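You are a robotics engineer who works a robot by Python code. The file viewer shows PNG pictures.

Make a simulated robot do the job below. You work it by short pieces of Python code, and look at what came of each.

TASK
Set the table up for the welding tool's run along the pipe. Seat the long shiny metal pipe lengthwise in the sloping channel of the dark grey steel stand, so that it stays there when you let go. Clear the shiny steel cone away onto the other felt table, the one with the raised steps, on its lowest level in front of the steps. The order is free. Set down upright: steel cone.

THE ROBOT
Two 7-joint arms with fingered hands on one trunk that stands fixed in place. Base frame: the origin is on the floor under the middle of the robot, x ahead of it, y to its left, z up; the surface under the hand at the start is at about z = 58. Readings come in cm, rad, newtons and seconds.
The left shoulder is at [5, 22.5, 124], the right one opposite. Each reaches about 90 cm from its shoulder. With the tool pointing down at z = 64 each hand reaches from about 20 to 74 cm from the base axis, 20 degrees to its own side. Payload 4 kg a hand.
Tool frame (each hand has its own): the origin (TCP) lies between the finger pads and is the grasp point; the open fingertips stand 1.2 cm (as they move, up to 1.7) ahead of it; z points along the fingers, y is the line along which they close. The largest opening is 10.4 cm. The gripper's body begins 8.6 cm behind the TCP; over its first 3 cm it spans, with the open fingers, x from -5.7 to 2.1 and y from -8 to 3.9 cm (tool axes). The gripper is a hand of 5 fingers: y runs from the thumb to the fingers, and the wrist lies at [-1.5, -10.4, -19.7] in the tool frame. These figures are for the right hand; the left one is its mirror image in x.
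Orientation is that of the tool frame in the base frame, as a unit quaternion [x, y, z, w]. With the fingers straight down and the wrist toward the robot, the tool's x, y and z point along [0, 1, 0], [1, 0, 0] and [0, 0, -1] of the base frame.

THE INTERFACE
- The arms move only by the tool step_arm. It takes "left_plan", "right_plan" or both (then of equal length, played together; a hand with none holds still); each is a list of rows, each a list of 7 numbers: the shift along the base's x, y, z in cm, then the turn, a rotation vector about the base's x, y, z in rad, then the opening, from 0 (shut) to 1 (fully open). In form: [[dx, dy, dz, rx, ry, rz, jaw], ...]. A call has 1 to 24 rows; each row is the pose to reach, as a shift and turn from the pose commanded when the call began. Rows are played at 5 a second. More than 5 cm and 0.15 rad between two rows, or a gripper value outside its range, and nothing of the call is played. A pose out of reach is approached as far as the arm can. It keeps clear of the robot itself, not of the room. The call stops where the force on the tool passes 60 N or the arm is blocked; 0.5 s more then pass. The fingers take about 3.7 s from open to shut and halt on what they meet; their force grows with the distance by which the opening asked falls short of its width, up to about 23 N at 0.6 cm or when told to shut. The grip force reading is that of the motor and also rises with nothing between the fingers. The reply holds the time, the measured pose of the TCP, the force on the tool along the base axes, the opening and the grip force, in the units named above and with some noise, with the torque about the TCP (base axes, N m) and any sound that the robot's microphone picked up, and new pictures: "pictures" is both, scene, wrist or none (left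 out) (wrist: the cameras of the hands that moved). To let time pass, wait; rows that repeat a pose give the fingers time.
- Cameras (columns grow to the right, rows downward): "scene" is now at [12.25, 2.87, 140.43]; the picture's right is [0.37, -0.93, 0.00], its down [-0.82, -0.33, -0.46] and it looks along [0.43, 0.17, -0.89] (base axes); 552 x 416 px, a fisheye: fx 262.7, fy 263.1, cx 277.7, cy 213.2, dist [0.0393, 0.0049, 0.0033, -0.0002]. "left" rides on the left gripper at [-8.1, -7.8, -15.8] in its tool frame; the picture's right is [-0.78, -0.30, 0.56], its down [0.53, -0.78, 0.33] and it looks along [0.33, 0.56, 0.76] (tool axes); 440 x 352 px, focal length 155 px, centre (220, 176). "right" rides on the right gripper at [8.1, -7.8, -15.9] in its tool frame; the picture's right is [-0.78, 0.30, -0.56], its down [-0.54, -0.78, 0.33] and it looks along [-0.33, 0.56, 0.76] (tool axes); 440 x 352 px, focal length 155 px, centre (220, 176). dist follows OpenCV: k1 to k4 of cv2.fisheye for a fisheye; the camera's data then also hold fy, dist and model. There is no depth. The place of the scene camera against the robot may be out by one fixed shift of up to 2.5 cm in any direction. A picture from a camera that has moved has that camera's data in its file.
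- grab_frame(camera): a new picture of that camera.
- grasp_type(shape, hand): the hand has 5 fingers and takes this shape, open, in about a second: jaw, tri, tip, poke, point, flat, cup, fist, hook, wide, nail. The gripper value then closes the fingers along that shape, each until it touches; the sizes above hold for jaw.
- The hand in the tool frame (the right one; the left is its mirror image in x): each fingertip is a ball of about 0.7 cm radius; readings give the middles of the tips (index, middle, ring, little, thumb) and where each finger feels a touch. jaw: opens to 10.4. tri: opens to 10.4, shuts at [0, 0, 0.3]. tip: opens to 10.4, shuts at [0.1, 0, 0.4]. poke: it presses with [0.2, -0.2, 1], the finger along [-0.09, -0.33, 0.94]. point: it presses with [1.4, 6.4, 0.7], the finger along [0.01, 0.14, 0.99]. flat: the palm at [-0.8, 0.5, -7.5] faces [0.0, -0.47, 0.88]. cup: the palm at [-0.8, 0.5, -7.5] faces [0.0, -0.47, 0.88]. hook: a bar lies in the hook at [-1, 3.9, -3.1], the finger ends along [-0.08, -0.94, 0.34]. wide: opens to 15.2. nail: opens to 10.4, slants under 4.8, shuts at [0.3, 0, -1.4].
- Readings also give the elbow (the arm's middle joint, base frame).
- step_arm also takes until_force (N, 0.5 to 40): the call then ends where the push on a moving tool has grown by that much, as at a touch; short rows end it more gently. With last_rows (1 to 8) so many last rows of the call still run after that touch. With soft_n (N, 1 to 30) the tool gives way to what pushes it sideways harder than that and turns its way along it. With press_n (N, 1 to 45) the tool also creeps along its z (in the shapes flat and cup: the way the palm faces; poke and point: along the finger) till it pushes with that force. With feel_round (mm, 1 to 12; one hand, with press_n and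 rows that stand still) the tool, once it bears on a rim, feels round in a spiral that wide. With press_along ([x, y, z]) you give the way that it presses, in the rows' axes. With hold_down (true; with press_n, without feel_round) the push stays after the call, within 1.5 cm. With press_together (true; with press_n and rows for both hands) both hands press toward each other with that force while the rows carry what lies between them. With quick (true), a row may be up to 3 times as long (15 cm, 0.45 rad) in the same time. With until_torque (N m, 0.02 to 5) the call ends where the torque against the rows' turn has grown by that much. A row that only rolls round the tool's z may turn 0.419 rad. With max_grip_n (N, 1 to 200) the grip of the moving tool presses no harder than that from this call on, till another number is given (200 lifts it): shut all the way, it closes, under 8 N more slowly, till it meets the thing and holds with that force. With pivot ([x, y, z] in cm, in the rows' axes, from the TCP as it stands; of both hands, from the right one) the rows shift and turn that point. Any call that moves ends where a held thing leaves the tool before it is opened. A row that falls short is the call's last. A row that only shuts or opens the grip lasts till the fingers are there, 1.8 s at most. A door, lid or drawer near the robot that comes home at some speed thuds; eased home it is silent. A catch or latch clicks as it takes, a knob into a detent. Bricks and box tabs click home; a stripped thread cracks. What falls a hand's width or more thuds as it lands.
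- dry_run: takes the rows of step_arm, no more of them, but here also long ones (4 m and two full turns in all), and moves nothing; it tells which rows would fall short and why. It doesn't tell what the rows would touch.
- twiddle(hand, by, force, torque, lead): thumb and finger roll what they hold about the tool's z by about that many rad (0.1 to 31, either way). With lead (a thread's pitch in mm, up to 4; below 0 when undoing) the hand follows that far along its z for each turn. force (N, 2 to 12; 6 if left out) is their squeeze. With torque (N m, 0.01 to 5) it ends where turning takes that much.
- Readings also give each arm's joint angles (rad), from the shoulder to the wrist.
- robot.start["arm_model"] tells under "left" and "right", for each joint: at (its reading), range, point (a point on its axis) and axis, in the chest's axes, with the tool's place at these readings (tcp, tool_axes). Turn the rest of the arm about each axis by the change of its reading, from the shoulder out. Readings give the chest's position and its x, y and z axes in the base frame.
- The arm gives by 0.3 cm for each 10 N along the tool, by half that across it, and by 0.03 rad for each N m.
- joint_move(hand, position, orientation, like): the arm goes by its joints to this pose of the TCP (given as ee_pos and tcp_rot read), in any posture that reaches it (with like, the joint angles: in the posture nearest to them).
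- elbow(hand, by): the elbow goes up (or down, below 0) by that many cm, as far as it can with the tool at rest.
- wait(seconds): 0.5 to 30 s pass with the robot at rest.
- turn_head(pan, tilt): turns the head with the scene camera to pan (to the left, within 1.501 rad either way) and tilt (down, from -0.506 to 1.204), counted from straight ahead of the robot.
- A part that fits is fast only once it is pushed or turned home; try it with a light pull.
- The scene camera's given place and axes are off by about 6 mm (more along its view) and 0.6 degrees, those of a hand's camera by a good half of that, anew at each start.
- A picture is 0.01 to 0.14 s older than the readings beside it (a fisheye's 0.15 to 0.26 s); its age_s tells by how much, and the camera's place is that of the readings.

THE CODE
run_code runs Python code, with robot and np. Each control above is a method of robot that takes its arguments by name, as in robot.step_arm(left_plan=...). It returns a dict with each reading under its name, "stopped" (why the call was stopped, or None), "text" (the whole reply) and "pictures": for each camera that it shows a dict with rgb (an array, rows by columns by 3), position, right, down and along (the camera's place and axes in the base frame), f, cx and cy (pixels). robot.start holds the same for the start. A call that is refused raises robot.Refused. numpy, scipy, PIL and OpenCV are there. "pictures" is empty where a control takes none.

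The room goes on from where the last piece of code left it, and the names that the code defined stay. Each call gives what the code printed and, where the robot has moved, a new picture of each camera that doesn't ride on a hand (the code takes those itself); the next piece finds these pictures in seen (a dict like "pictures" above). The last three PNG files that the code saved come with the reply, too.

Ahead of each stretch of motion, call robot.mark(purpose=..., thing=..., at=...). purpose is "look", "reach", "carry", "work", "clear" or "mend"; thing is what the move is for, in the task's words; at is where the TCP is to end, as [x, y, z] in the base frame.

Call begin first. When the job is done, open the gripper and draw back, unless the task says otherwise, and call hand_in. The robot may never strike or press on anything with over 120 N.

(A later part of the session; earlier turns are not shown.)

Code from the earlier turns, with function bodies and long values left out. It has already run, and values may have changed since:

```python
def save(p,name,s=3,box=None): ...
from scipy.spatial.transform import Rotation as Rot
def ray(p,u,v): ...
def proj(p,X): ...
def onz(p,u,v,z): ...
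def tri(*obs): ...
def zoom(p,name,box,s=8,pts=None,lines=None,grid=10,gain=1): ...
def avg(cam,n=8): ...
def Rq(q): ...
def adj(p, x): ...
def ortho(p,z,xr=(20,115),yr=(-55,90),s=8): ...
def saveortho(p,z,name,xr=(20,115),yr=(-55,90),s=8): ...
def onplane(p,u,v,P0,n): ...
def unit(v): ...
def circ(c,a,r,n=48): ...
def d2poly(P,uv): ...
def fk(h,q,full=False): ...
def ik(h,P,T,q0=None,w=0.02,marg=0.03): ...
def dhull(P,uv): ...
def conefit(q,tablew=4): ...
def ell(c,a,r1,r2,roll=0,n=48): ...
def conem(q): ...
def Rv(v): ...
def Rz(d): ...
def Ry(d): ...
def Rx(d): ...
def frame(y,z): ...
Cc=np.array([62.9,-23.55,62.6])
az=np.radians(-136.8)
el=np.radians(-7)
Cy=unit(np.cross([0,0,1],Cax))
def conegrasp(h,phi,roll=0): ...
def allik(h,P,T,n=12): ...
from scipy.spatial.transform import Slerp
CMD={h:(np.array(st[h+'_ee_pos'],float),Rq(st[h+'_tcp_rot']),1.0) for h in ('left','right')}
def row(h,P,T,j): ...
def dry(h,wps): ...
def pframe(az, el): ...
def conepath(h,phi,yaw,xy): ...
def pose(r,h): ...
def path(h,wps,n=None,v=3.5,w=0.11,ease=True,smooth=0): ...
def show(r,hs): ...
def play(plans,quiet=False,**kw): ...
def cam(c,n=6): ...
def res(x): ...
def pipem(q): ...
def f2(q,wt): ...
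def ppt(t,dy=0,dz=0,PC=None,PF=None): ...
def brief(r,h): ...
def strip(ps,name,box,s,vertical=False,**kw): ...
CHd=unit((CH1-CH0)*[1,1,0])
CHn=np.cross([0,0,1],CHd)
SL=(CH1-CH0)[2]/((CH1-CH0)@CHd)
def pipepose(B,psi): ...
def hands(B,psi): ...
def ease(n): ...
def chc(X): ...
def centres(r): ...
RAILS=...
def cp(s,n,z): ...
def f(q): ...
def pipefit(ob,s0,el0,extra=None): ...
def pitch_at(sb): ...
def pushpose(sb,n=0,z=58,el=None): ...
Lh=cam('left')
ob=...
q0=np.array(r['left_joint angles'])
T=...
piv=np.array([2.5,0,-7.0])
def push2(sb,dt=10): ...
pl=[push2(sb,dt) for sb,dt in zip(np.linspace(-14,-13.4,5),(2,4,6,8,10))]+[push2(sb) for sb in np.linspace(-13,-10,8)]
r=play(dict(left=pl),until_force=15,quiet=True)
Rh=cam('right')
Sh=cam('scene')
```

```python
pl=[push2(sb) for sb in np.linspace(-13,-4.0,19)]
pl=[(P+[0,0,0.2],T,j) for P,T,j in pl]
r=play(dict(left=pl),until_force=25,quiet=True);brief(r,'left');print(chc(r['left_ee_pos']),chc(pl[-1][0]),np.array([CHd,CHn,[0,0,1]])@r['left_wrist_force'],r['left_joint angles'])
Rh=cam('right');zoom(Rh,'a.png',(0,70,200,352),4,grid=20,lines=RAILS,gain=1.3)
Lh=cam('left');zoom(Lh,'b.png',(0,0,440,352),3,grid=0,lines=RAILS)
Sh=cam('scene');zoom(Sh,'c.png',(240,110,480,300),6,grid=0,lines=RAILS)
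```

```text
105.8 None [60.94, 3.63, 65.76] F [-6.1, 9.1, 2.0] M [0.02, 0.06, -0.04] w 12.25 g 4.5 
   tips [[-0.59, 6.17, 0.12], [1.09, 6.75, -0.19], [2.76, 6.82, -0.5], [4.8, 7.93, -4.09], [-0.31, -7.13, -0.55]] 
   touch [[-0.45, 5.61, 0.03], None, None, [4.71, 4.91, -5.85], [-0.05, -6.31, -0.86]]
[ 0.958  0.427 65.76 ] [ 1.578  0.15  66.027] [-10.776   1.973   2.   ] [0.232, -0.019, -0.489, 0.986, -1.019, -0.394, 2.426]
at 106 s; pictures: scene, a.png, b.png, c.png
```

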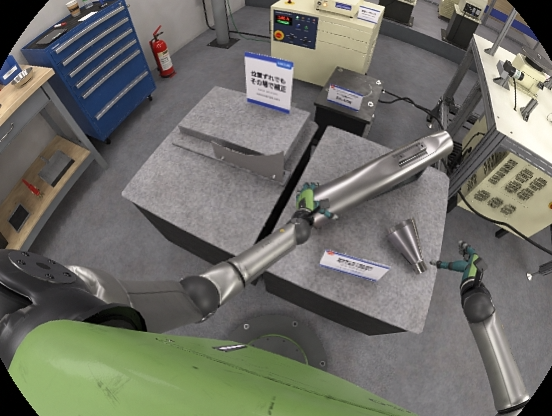

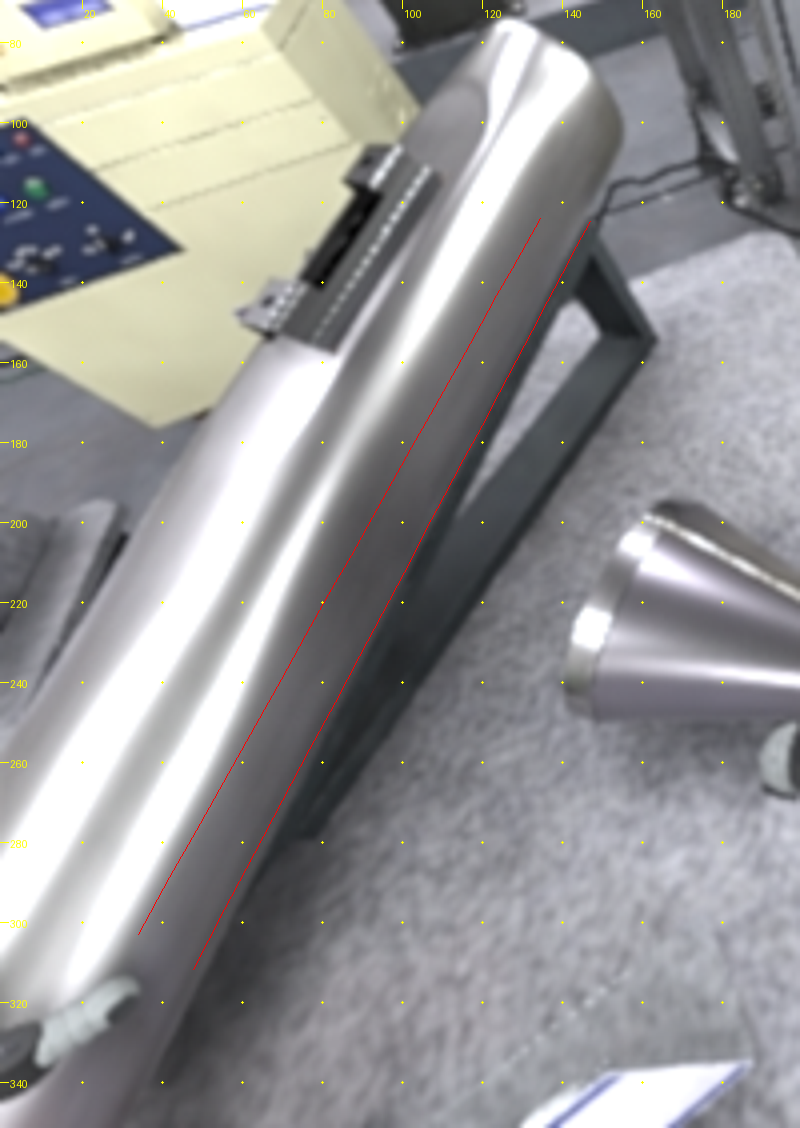

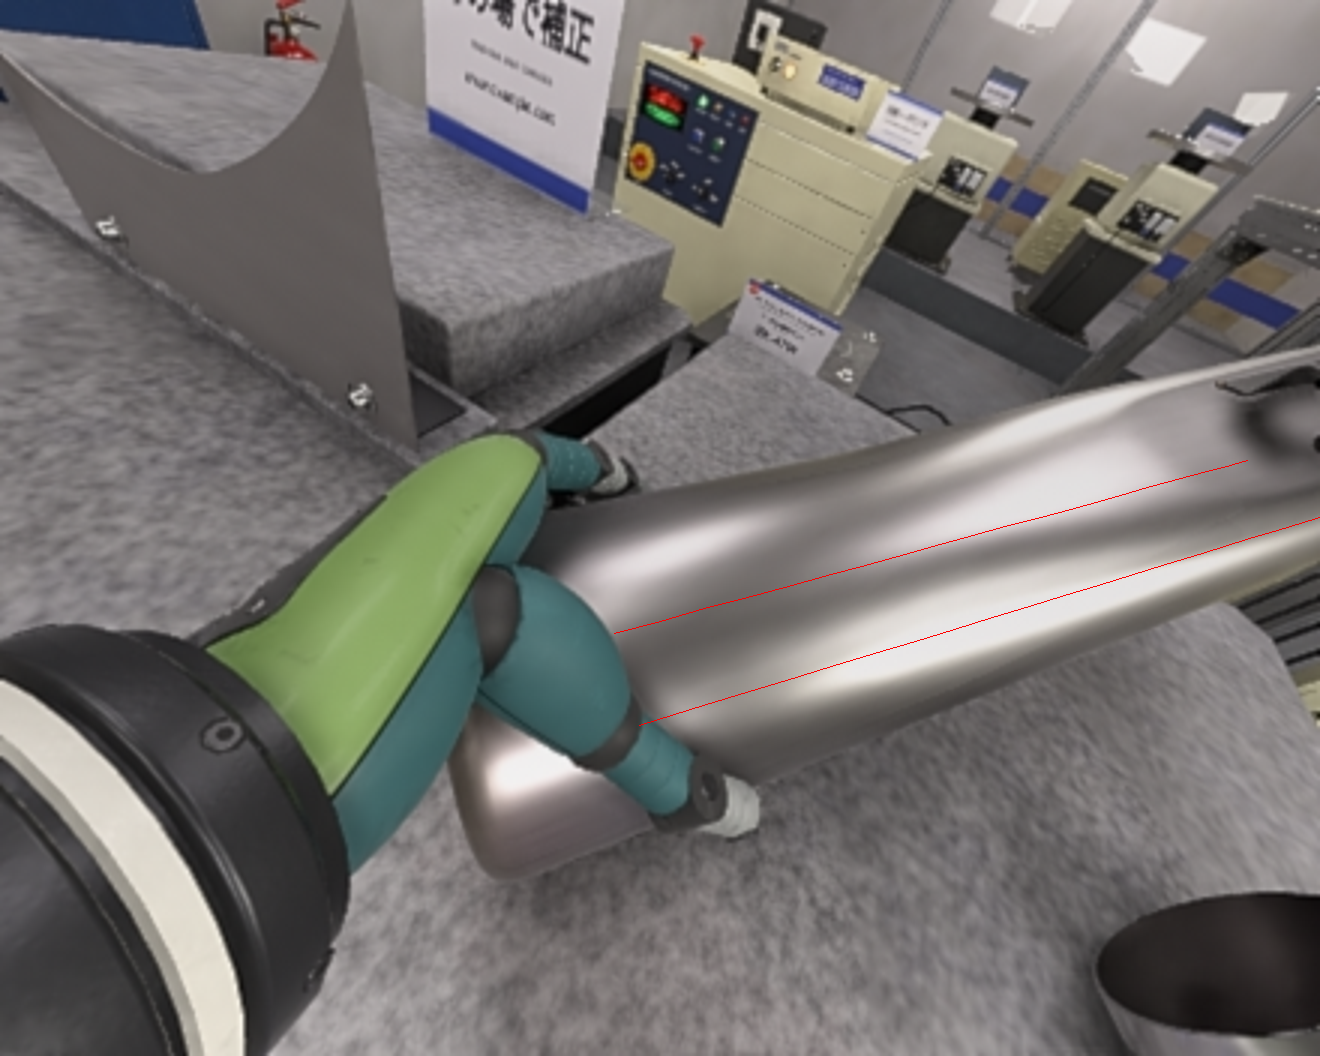

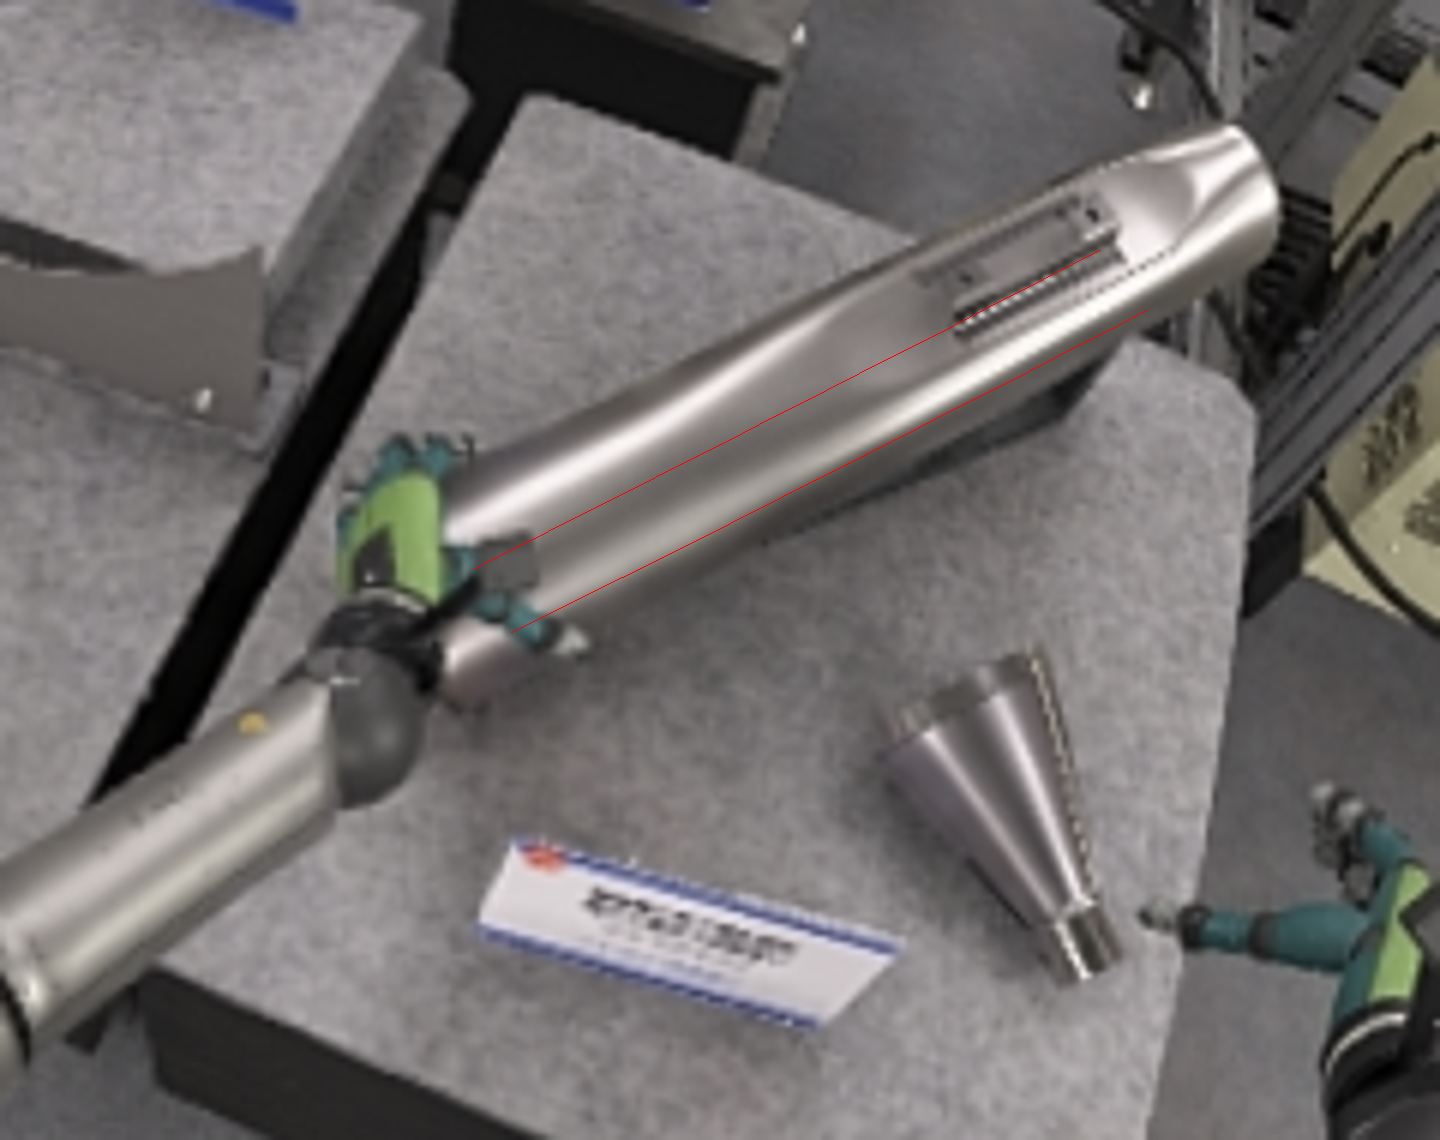

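```python
zoom(Sh,'a.png',(380,125,460,185),14,gain=1.3)
zoom(Rh,'c.png',(50,65,170,175),10,gain=1.2)
zoom(Lh,'b.png',(390,105,440,165),12,gain=1.5)
```

```text
at 106 s; pictures: a.png, c.png, b.png
```

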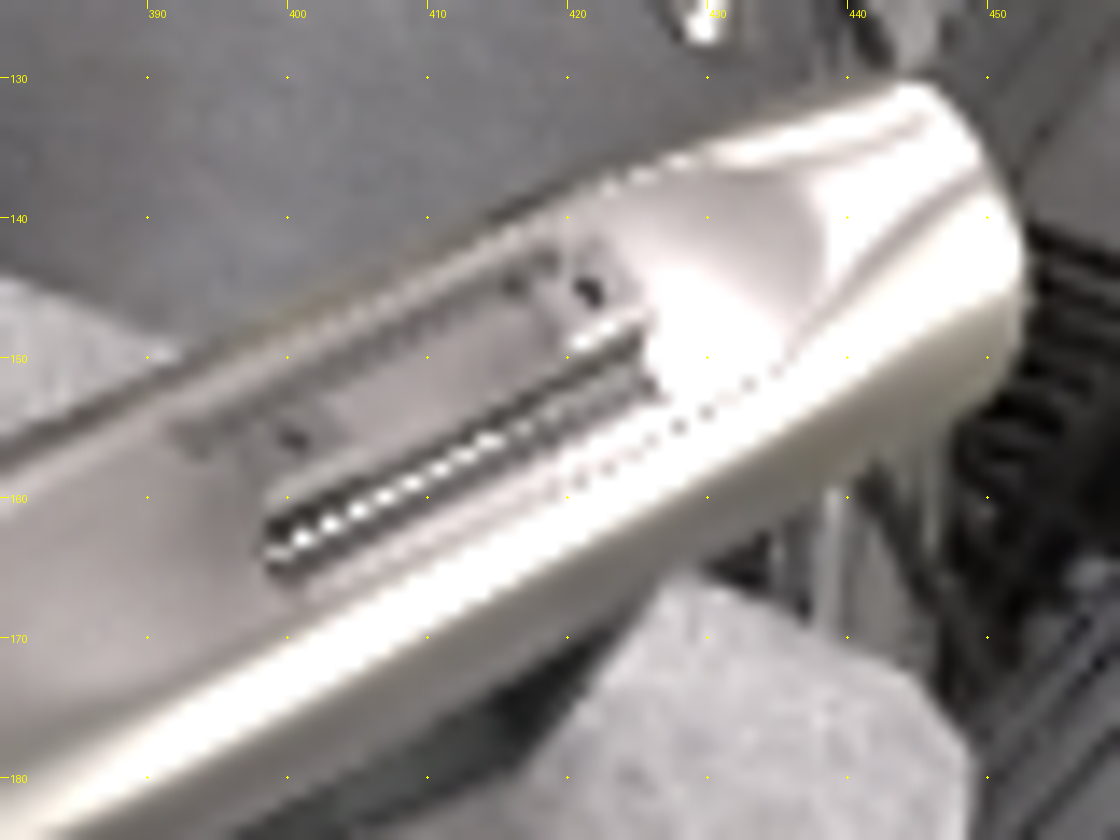

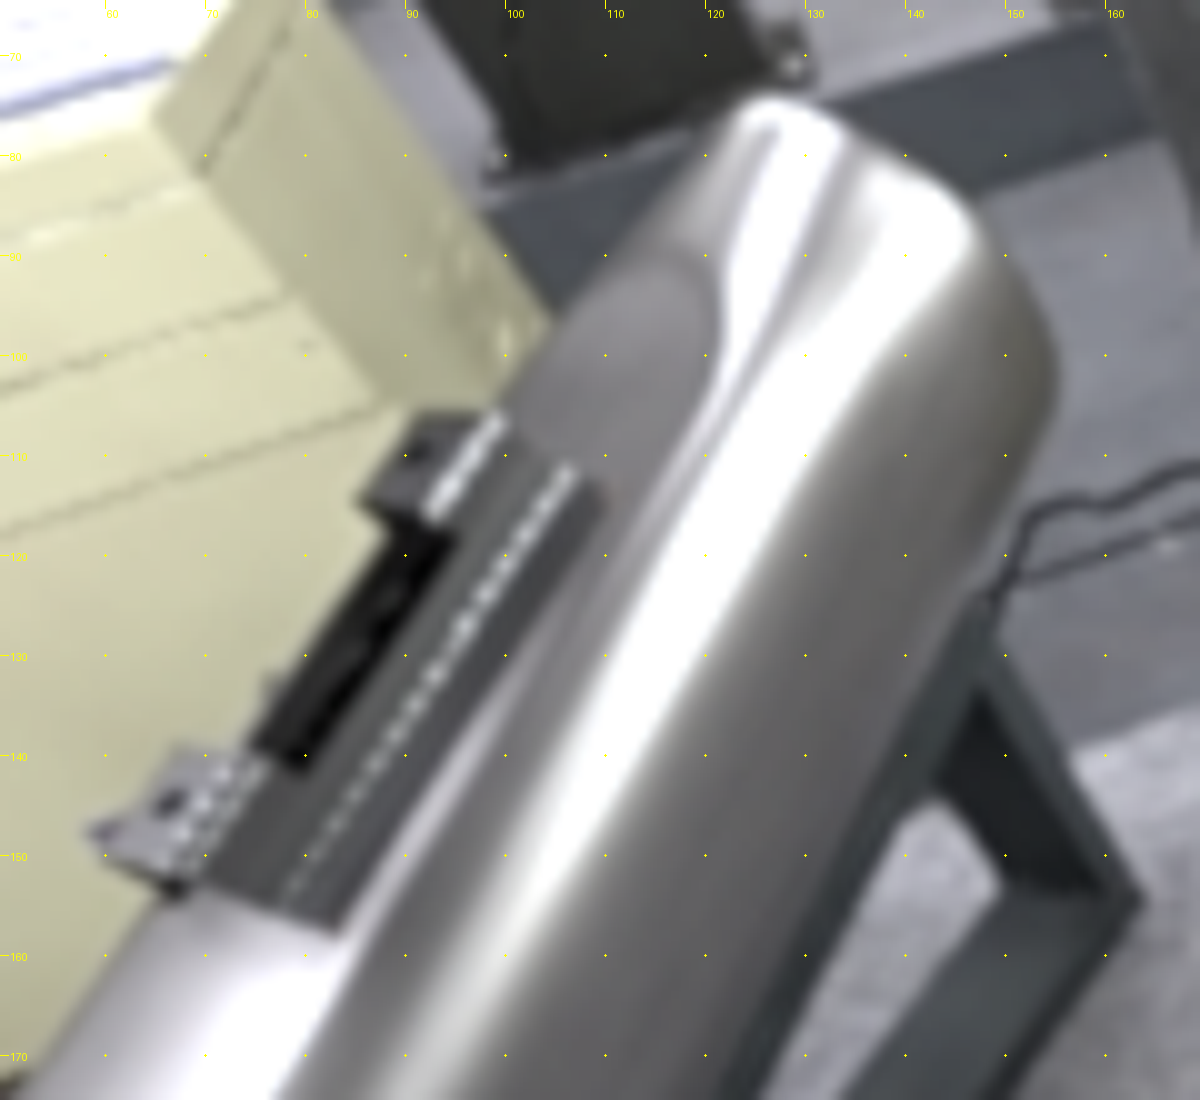

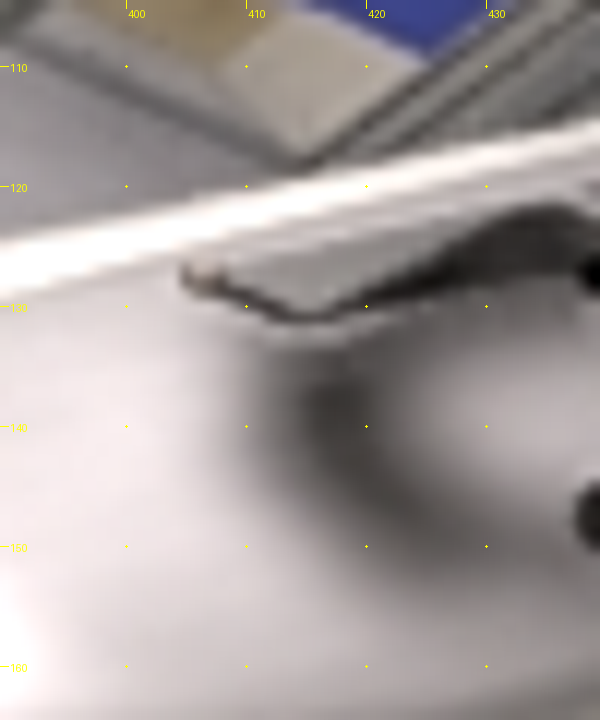

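```python
ob=[(Sh,'h1',(421.6,145.2)),(Sh,'h2',(400.5,155.9)),(Sh,'w3',(392,155.5)),(Sh,'w4',(400,167)),(Lh,'w3',(406,127.5)),(Rh,'h1',(91.3,109.8)),(Rh,'h2',(66.5,144.7)),(Rh,'w2',(109.7,114.3)),(Rh,'w4',(83.3,157.5))]
pipefit(ob,22,13);
Cs,Fs=pipefit(ob,22,13,lambda C,F_:[(chc(C+F_@[23,0,-1])[1]-0.1)*4]);
WE=ell(Cs+Fs@[29.8,0,0],-Fs[:,0],6.3,5.1)
zoom(Lh,'b.png',(110,130,290,320),5,lines=[WE],grid=0)
for sb in (-3,-2.5): print(ik('left',*push2(sb)[:2],np.array(r['left_joint angles']),w=0.05))
```

```text
s,n,z,yaw,pitch,roll [23.224 -0.557 70.587  0.069 13.59   1.108] rms 0.43710486890856876
up.n 0.01905670477055627 narrow [52.19  -0.522 77.59 ] wide [-5.741 -0.591 63.585] narrow bottom [53.435 -0.623 72.439] wide bottom [-4.496 -0.692 58.434]
s,n,z,yaw,pitch,roll [23.313 -0.413 70.528 -1.152 14.236  0.766] rms 0.4555173635446591
up.n 0.01830310919838065 narrow [52.192 -0.994 77.856] wide [-5.566  0.168 63.2  ] narrow bottom [53.493 -1.091 72.72 ] wide bottom [-4.265  0.071 58.063]
(array([ 0.264, -0.049, -0.49 ,  0.945, -1.031, -0.405,  2.432]), np.float64(1.8685226934655324e-05))
(array([ 0.276, -0.058, -0.491,  0.93 , -1.037, -0.406,  2.436]), np.float64(2.7607417065142156e-05))
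at 106 s; pictures: b.png
```

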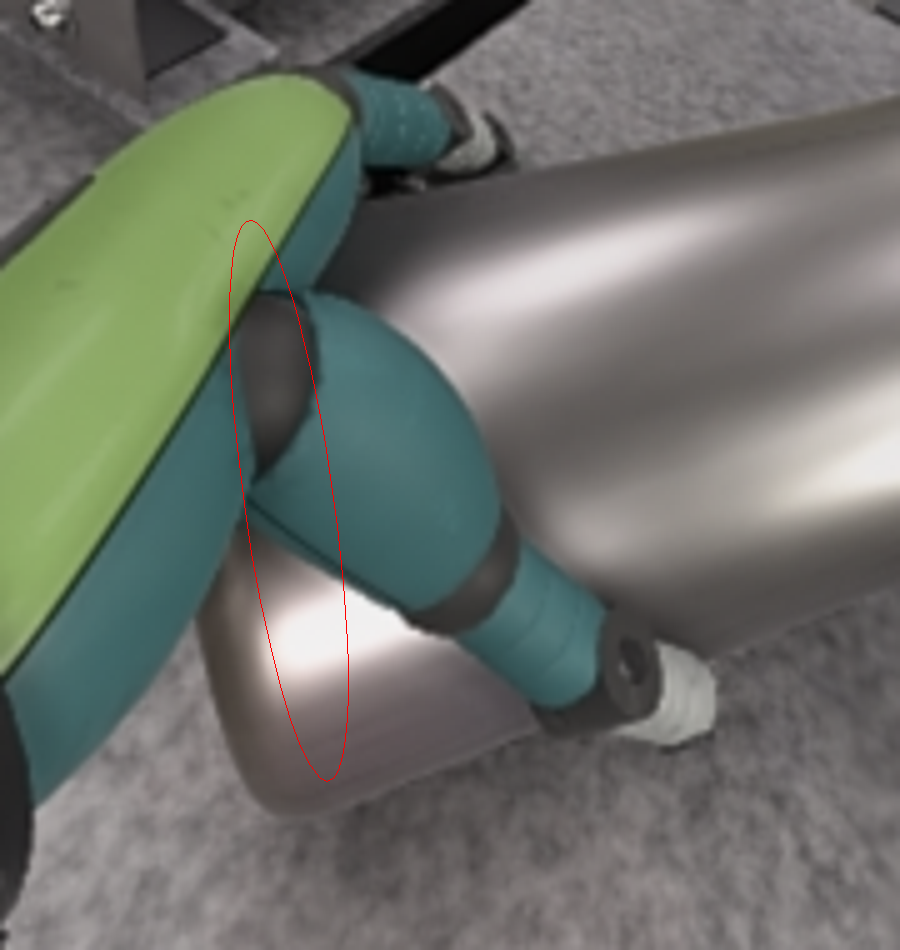

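```python
pl=[push2(sb) for sb in np.linspace(-3.6,-2.8,3)]
pl=[(P+[0,0,0.2],T,j) for P,T,j in pl]
r=play(dict(left=pl),until_force=25,quiet=True);brief(r,'left');print(chc(r['left_ee_pos']),np.array([CHd,CHn,[0,0,1]])@r['left_wrist_force'])
Ri=cam('right')
robot.mark(purpose='clear',thing='long shiny metal pipe',at=[42.,55.,82.])
P,T,_=CMD['left'];up=unit(CHd+[0,0,SL])
r=play(dict(left=[(P-up*d+[0,0,0.15*d],T,j) for d,j in zip((0.3,0.6,0.9,1.2,1.6,2.0,2.5,3.0,3.5),(0.8,0.85,0.9,0.95,1,1,1,1,1))]),quiet=True);brief(r,'left')
Rj=cam('right');strip([Ri,Rj],'a.png',(30,55,180,185),5,lines=RAILS)
Lh=cam('left');zoom(Lh,'b.png',(0,0,440,352),3,grid=0)
```

```text
106.9 None [61.69, 2.81, 66.21] F [-7.2, 9.8, 3.4] M [0.03, 0.09, 0.08] w 12.39 g 5.7 
   tips [[-0.69, 6.18, 0.06], [1.09, 6.75, -0.19], [2.83, 6.86, -0.52], [4.86, 8.07, -4.27], [-0.49, -7.13, -0.5]] 
   touch [None, None, None, [4.7, 4.41, -6.17], [-0.12, -6.29, -0.82]]
[ 2.069  0.392 66.21 ] [-12.045   1.673   3.4  ]
109.1 None [59.57, 4.61, 65.95] F [0.3, 0.1, 0.4] M [-0.01, 0.0, 0.05] w 15.15 g 0.1 
   tips [[-0.59, 8.18, -1.52], [1.11, 8.33, -1.23], [2.76, 8.4, -1.62], [4.56, 7.78, -3.75], [0.07, -8.39, -1.48]] 
   touch None
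at 109 s; pictures: scene, a.png, b.png
```

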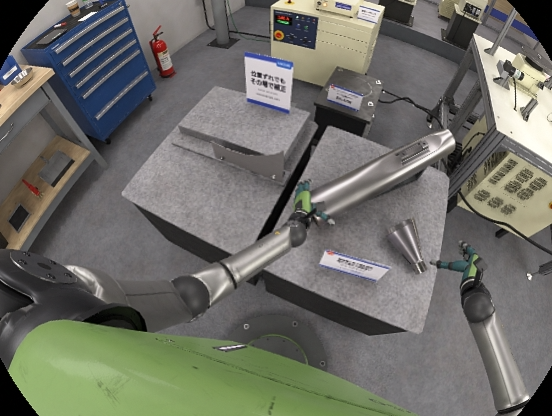

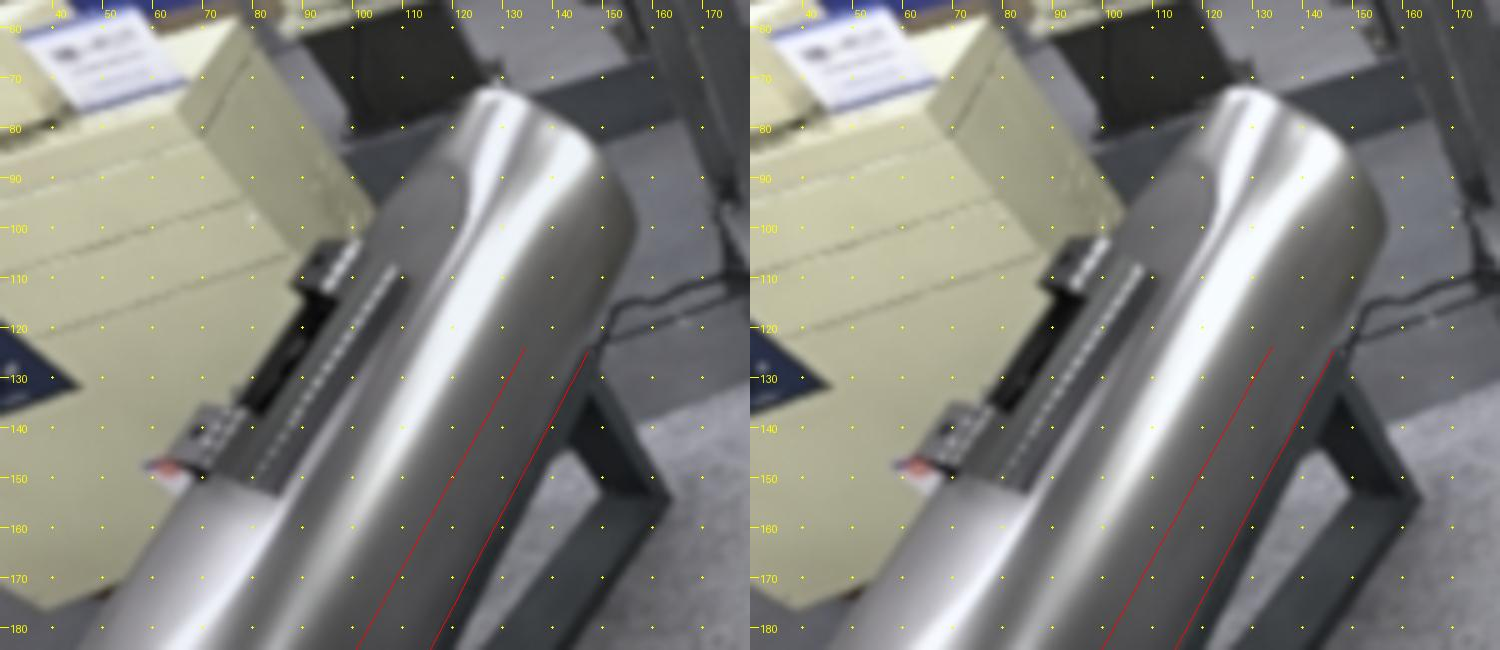

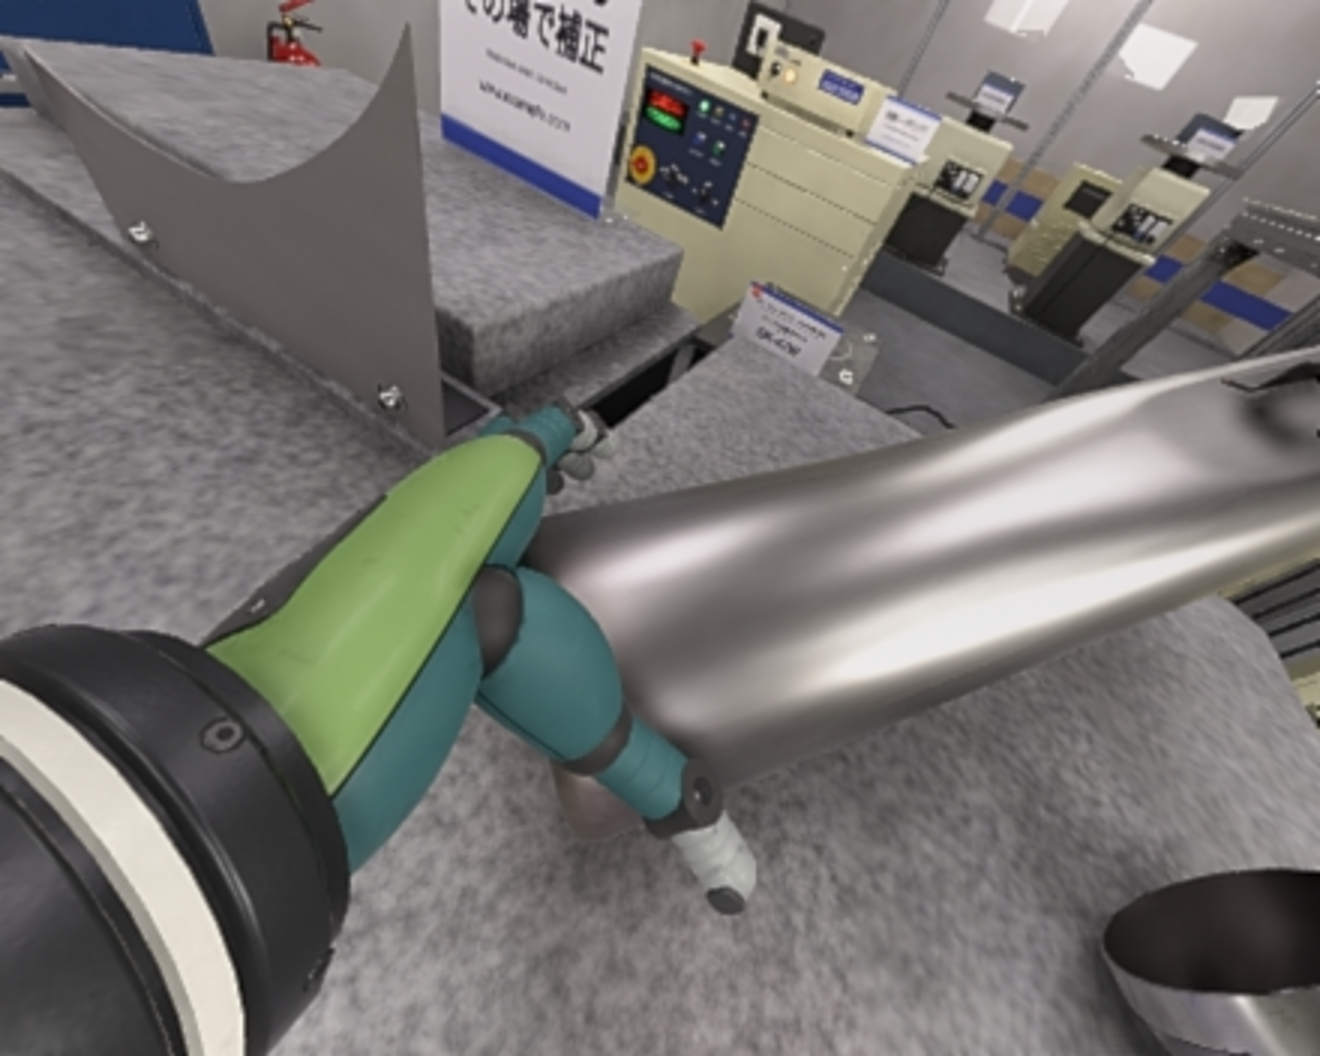

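```python
TPk=pframe(-100,0)@Ry(-45);Pk=np.array([43,58,77.])
P,T,_=CMD['left'];sl=Slerp([0,1],Rot.from_matrix([T,TPk]))
wl=[(cp(-12,0.5,70),T,1),([45,32,77],sl(.45).as_matrix(),0.85),(Pk,TPk,0.7)]
Pn,Tn=conegrasp(16.2,23);Pn=Pn-Tn[:,2]*0.35;print(Pn)
dry('left',wl)
Tv=frame(Cy,[0,0,-1])
for yaw in (0,20,40):
  for xy in ((45,31),(48,32)):
    Tp=frame(Rz(yaw)@[1,0,0],[0,0,-1])
    d=robot.dry_run(left_plan=[row('left',Pk,TPk,1)]*5,right_plan=[row('right',*w) for w in [(Pn,Tn,1),([63.8,-22.8,74.3],Tv,1),([52,-2,94],frame(Rz(yaw/2-20)@[1,0,0],[0,0,-1]),1),([*xy,82],Tp,1),([*xy,74],Tp,1)]]);print(yaw,xy,d['text'].split('\n')[0][:200])
```

```text
[ 51.051 -34.677  60.929]
left hand would fall short: row 3 (row 3: the arm is stretched; short by 1.8 cm and 0.035 rad; no clear posture reaches the last pose from here; it does with the tool turned by [0.524, -0.087, 0.0] rad about the base axes)
left fingertips at the last pose, as now bent (base frame): [[51.2, 57.3, 78.3], [51.4, 58.3, 76.9], [51.8, 59.7, 75.9], [51.7, 62.5, 76.2], [34.9, 60.6, 77.8]]
0 (45, 31) left hand would fall short: row 1, 2, 3, 4, 5 (row 1: the arm is stretched; short by 2.1 cm and 0.035 rad; no clear posture reaches the last pose from here; it does with the tool turned by [0.524, -0.
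0 (48, 32) left hand would fall short: row 1, 2, 3, 4, 5 (row 1: the arm is stretched; short by 2.1 cm and 0.035 rad; no clear posture reaches the last pose from here; it does with the tool turned by [0.524, -0.
20 (45, 31) left hand would fall short: row 1, 2, 3, 4, 5 (row 1: the arm is stretched; short by 2.1 cm and 0.035 rad; no clear posture reaches the last pose from here; it does with the tool turned by [0.524, -0.
20 (48, 32) left hand would fall short: row 1, 2, 3, 4, 5 (row 1: the arm is stretched; short by 2.1 cm and 0.035 rad; no clear posture reaches the last pose from here; it does with the tool turned by [0.524, -0.
40 (45, 31) left hand would fall short: row 1, 2, 3, 4, 5 (row 1: the arm is stretched; short by 2.1 cm and 0.035 rad; no clear posture reaches the last pose from here; it does with the tool turned by [0.524, -0.
40 (48, 32) left hand would fall short: row 1, 2, 3, 4, 5 (row 1: the arm is stretched; short by 2.1 cm and 0.035 rad; no clear posture reaches the last pose from here; it does with the tool turned by [0.524, -0.
at 109 s; pictures: scene
```

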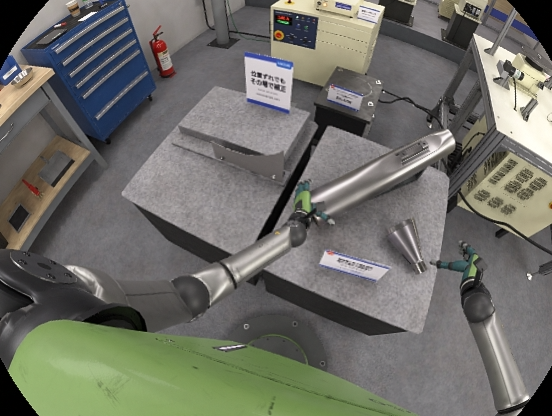

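```python
TPk=pframe(-80,0)@Ry(-45);Pk=np.array([36,54,78.])
sl=Slerp([0,1],Rot.from_matrix([T,TPk]))
wl=[(cp(-12,0.5,70),T,1),([43,31,77],sl(.45).as_matrix(),0.85),(Pk,TPk,0.7)]
dry('left',wl)
for yaw,tl in ((0,0),(20,0),(40,0),(0,15),(-20,25)):
  for xy in ((46,32),(49,33)):
    Tp=frame(Rz(yaw)@[1,0,0],[0,0,-1])@Ry(tl)
    d=robot.dry_run(left_plan=[row('left',Pk,TPk,1)]*5,right_plan=[row('right',*w) for w in [(Pn,Tn,1),([63.8,-22.8,74.3],Tv@Ry(tl),1),([52,-2,94],frame(Rz(yaw/2-20)@[1,0,0],[0,0,-1])@Ry(tl),1),([*xy,82],Tp,1),([*xy,74],Tp,1)]]);print(yaw,tl,xy,d['text'].split('\n')[0][:200])
```

```text
every row is in reach
left fingertips at the last pose, as now bent (base frame): [[43.9, 56.1, 79.3], [43.9, 57.2, 77.9], [43.7, 58.6, 76.9], [42.6, 61.3, 77.2], [27.5, 53.7, 78.8]]
0 0 (46, 32) right hand would fall short: row 4, 5 (row 4: the arm would meet the robot's body; short by 8.4 cm and 0.087 rad; no clear posture reaches the last pose from here)
0 0 (49, 33) right hand would fall short: row 4, 5 (row 4: the arm would meet the robot's body; short by 9.7 cm and 0.087 rad; no clear posture reaches the last pose from here)
20 0 (46, 32) right hand would fall short: row 4, 5 (row 4: the arm would meet the robot's body; short by 4.9 cm and 0.07 rad; no clear posture reaches the last pose from here; it does with the tool turned by [0.48
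20 0 (49, 33) right hand would fall short: row 4, 5 (row 4: the arm would meet the robot's body; short by 6.3 cm and 0.087 rad; no clear posture reaches the last pose from here)
40 0 (46, 32) right hand would fall short: row 4, 5 (row 4: the arm would meet the robot's body; short by 1.9 cm and 0.035 rad; no clear posture reaches the last pose from here; it does with the tool turned by [0.5
40 0 (49, 33) right hand would fall short: row 4, 5 (row 4: the arm would meet the robot's body; short by 3.5 cm and 0.07 rad; no clear posture reaches the last pose from here)
0 15 (46, 32) right hand would fall short: row 4, 5 (row 4: the arm would meet the robot's body; short by 3.5 cm and 0.035 rad; no clear posture reaches the last pose from here; it does with the tool turned by [0.5
0 15 (49, 33) right hand would fall short: row 4, 5 (row 4: the arm would meet the robot's body; short by 4.7 cm and 0.052 rad; no clear posture reaches the last pose from here)
-20 25 (46, 32) right hand would fall short: row 4, 5 (row 4: the arm would meet the robot's body; short by 5.0 cm and 0.017 rad; no clear posture reaches the last pose from here; it does with the tool turned by [0.4
-20 25 (49, 33) right hand would fall short: row 4, 5 (row 4: the arm would meet the robot's body; short by 5.8 cm and 0.017 rad; no clear posture reaches the last pose from here)
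at 109 s; pictures: scene
```

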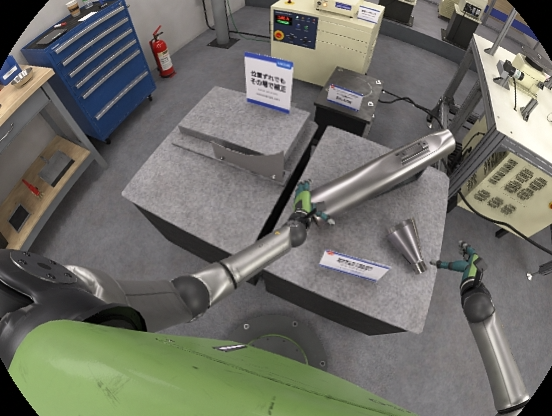

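```python
for yaw,tl in ((0,30),(20,30),(40,30),(25,20),(45,20)):
  for xy in ((46,32),(48,34)):
    Tp=frame(Rz(yaw)@[1,0,0],[0,0,-1])@Ry(tl)
    d=robot.dry_run(left_plan=[row('left',Pk,TPk,1)]*5,right_plan=[row('right',*w) for w in [(Pn,Tn,1),([63.8,-22.8,74.3],Tv@Ry(tl),1),([52,-2,94],frame(Rz(yaw/2-20)@[1,0,0],[0,0,-1])@Ry(tl),1),([*xy,82],Tp,1),([*xy,74],Tp,1)]]);print(yaw,tl,xy,d['text'].split('\n')[0][:150])
print(Tn,Tv@Ry(30))
```

```text
0 30 (46, 32) right hand would fall short: row 5 (row 5: the arm would meet the robot's body; short by 5.0 cm and 0.0 rad; no clear posture reaches the last pose fr
0 30 (48, 34) right hand would fall short: row 4, 5 (row 4: the arm would meet the robot's body; short by 1.5 cm and 0.017 rad; no clear posture reaches the last po
20 30 (46, 32) every row is in reach
20 30 (48, 34) right hand would fall short: row 5 (row 5: the arm would meet the robot's body; short by 5.7 cm and 0.0 rad; no clear posture reaches the last pose fr
40 30 (46, 32) right hand would fall short: row 5 (row 5: the arm would meet the robot's body; short by 1.0 cm and 0.0 rad; another posture of the arm reaches the la
40 30 (48, 34) right hand would fall short: row 5 (row 5: the arm would meet the robot's body; short by 7.8 cm and 0.0 rad; no clear posture reaches the last pose fr
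25 20 (46, 32) right hand would fall short: row 5 (row 5: the arm would meet the robot's body; short by 2.7 cm and 0.0 rad; no clear posture reaches the last pose fr
25 20 (48, 34) right hand would fall short: row 4, 5 (row 4: the arm would meet the robot's body; short by 1.1 cm and 0.017 rad; no clear posture reaches the last po
45 20 (46, 32) right hand would fall short: row 5 (row 5: the arm would meet the robot's body; short by 2.8 cm and 0.0 rad; no clear posture reaches the last pose fr
45 20 (48, 34) right hand would fall short: row 4, 5 (row 4: the arm would meet the robot's body; short by 0.9 cm and 0.017 rad; no clear posture reaches the last po
[[ 0.631  0.685  0.364]
 [ 0.593 -0.729  0.342]
 [ 0.5    0.    -0.866]] [[ 0.631  0.685  0.364]
 [ 0.593 -0.729  0.342]
 [ 0.5    0.    -0.866]]
at 109 s; pictures: scene
```

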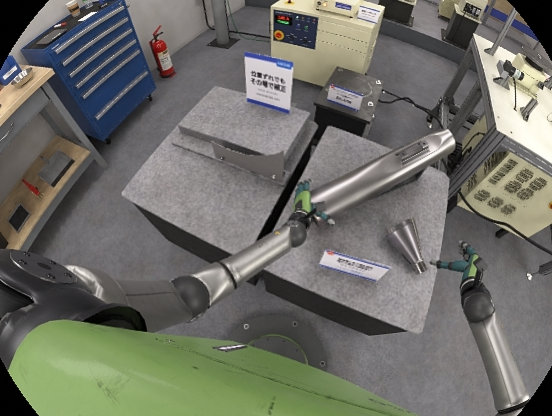

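```python
robot.mark(purpose='reach',thing='shiny steel cone',at=[float(v) for v in Pn])
r=robot.grasp_type(shape='tri',hand='right');brief(r,'right')
CMD['right']=(*pose(r,'right'),1.0)
pl=path('left',wl,n=22,smooth=2)
pr=path('right',[(Pn-Tn[:,2]*5,Tn,0.75)],n=22)
r=play(dict(left=pl,right=pr),quiet=True);brief(r,'left');brief(r,'right');print(pr[-1][0])
CQ2=np.r_[Cc,az,el,6.4,2.25,1.7,14.6,18.2,4.3,-0.05];C=conem(CQ2)[2]
Rk=cam('right');zoom(Rk,'a.png',(0,0,440,352),3,lines=C,grid=20)
Sk=cam('scene');zoom(Sk,'b.png',(280,110,500,310),6,lines=C+RAILS,grid=0)
save(cam('left'),'c.png',3)
```

```text
110.0 None [50.1, -35.2, 78.06] F [0.2, 0.3, -0.5] M [0.02, 0.0, -0.02] w 10.06 g 0.0 
   tips [[0.86, 5.84, 0.19], [-0.87, 5.86, 0.41], [-2.49, -0.75, -5.13], [-3.65, -0.82, -5.73], [-0.04, -5.99, 0.09]] 
   touch None
114.9 None [36.03, 54.15, 77.74] F [-0.3, -0.5, 0.3] M [0.04, 0.01, 0.01] w 10.95 g 11.8 
   tips [[-0.62, 5.97, 0.19], [1.01, 6.12, 0.32], [2.66, 6.04, -0.02], [4.24, 5.46, -1.76], [-0.07, -5.61, 0.18]] 
   touch None
114.9 None [49.23, -36.31, 65.25] F [0.1, 0.2, -0.7] M [0.02, 0.02, -0.02] w 7.67 g 0.0 
   tips [[0.88, 4.75, 0.47], [-0.91, 4.64, 0.4], [-2.5, -0.7, -5.56], [-3.7, -0.8, -6.15], [-0.01, -4.71, 0.3]] 
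   touch None
[ 49.229 -36.388  65.259]
at 115 s; pictures: scene, a.png, b.png, c.png
```

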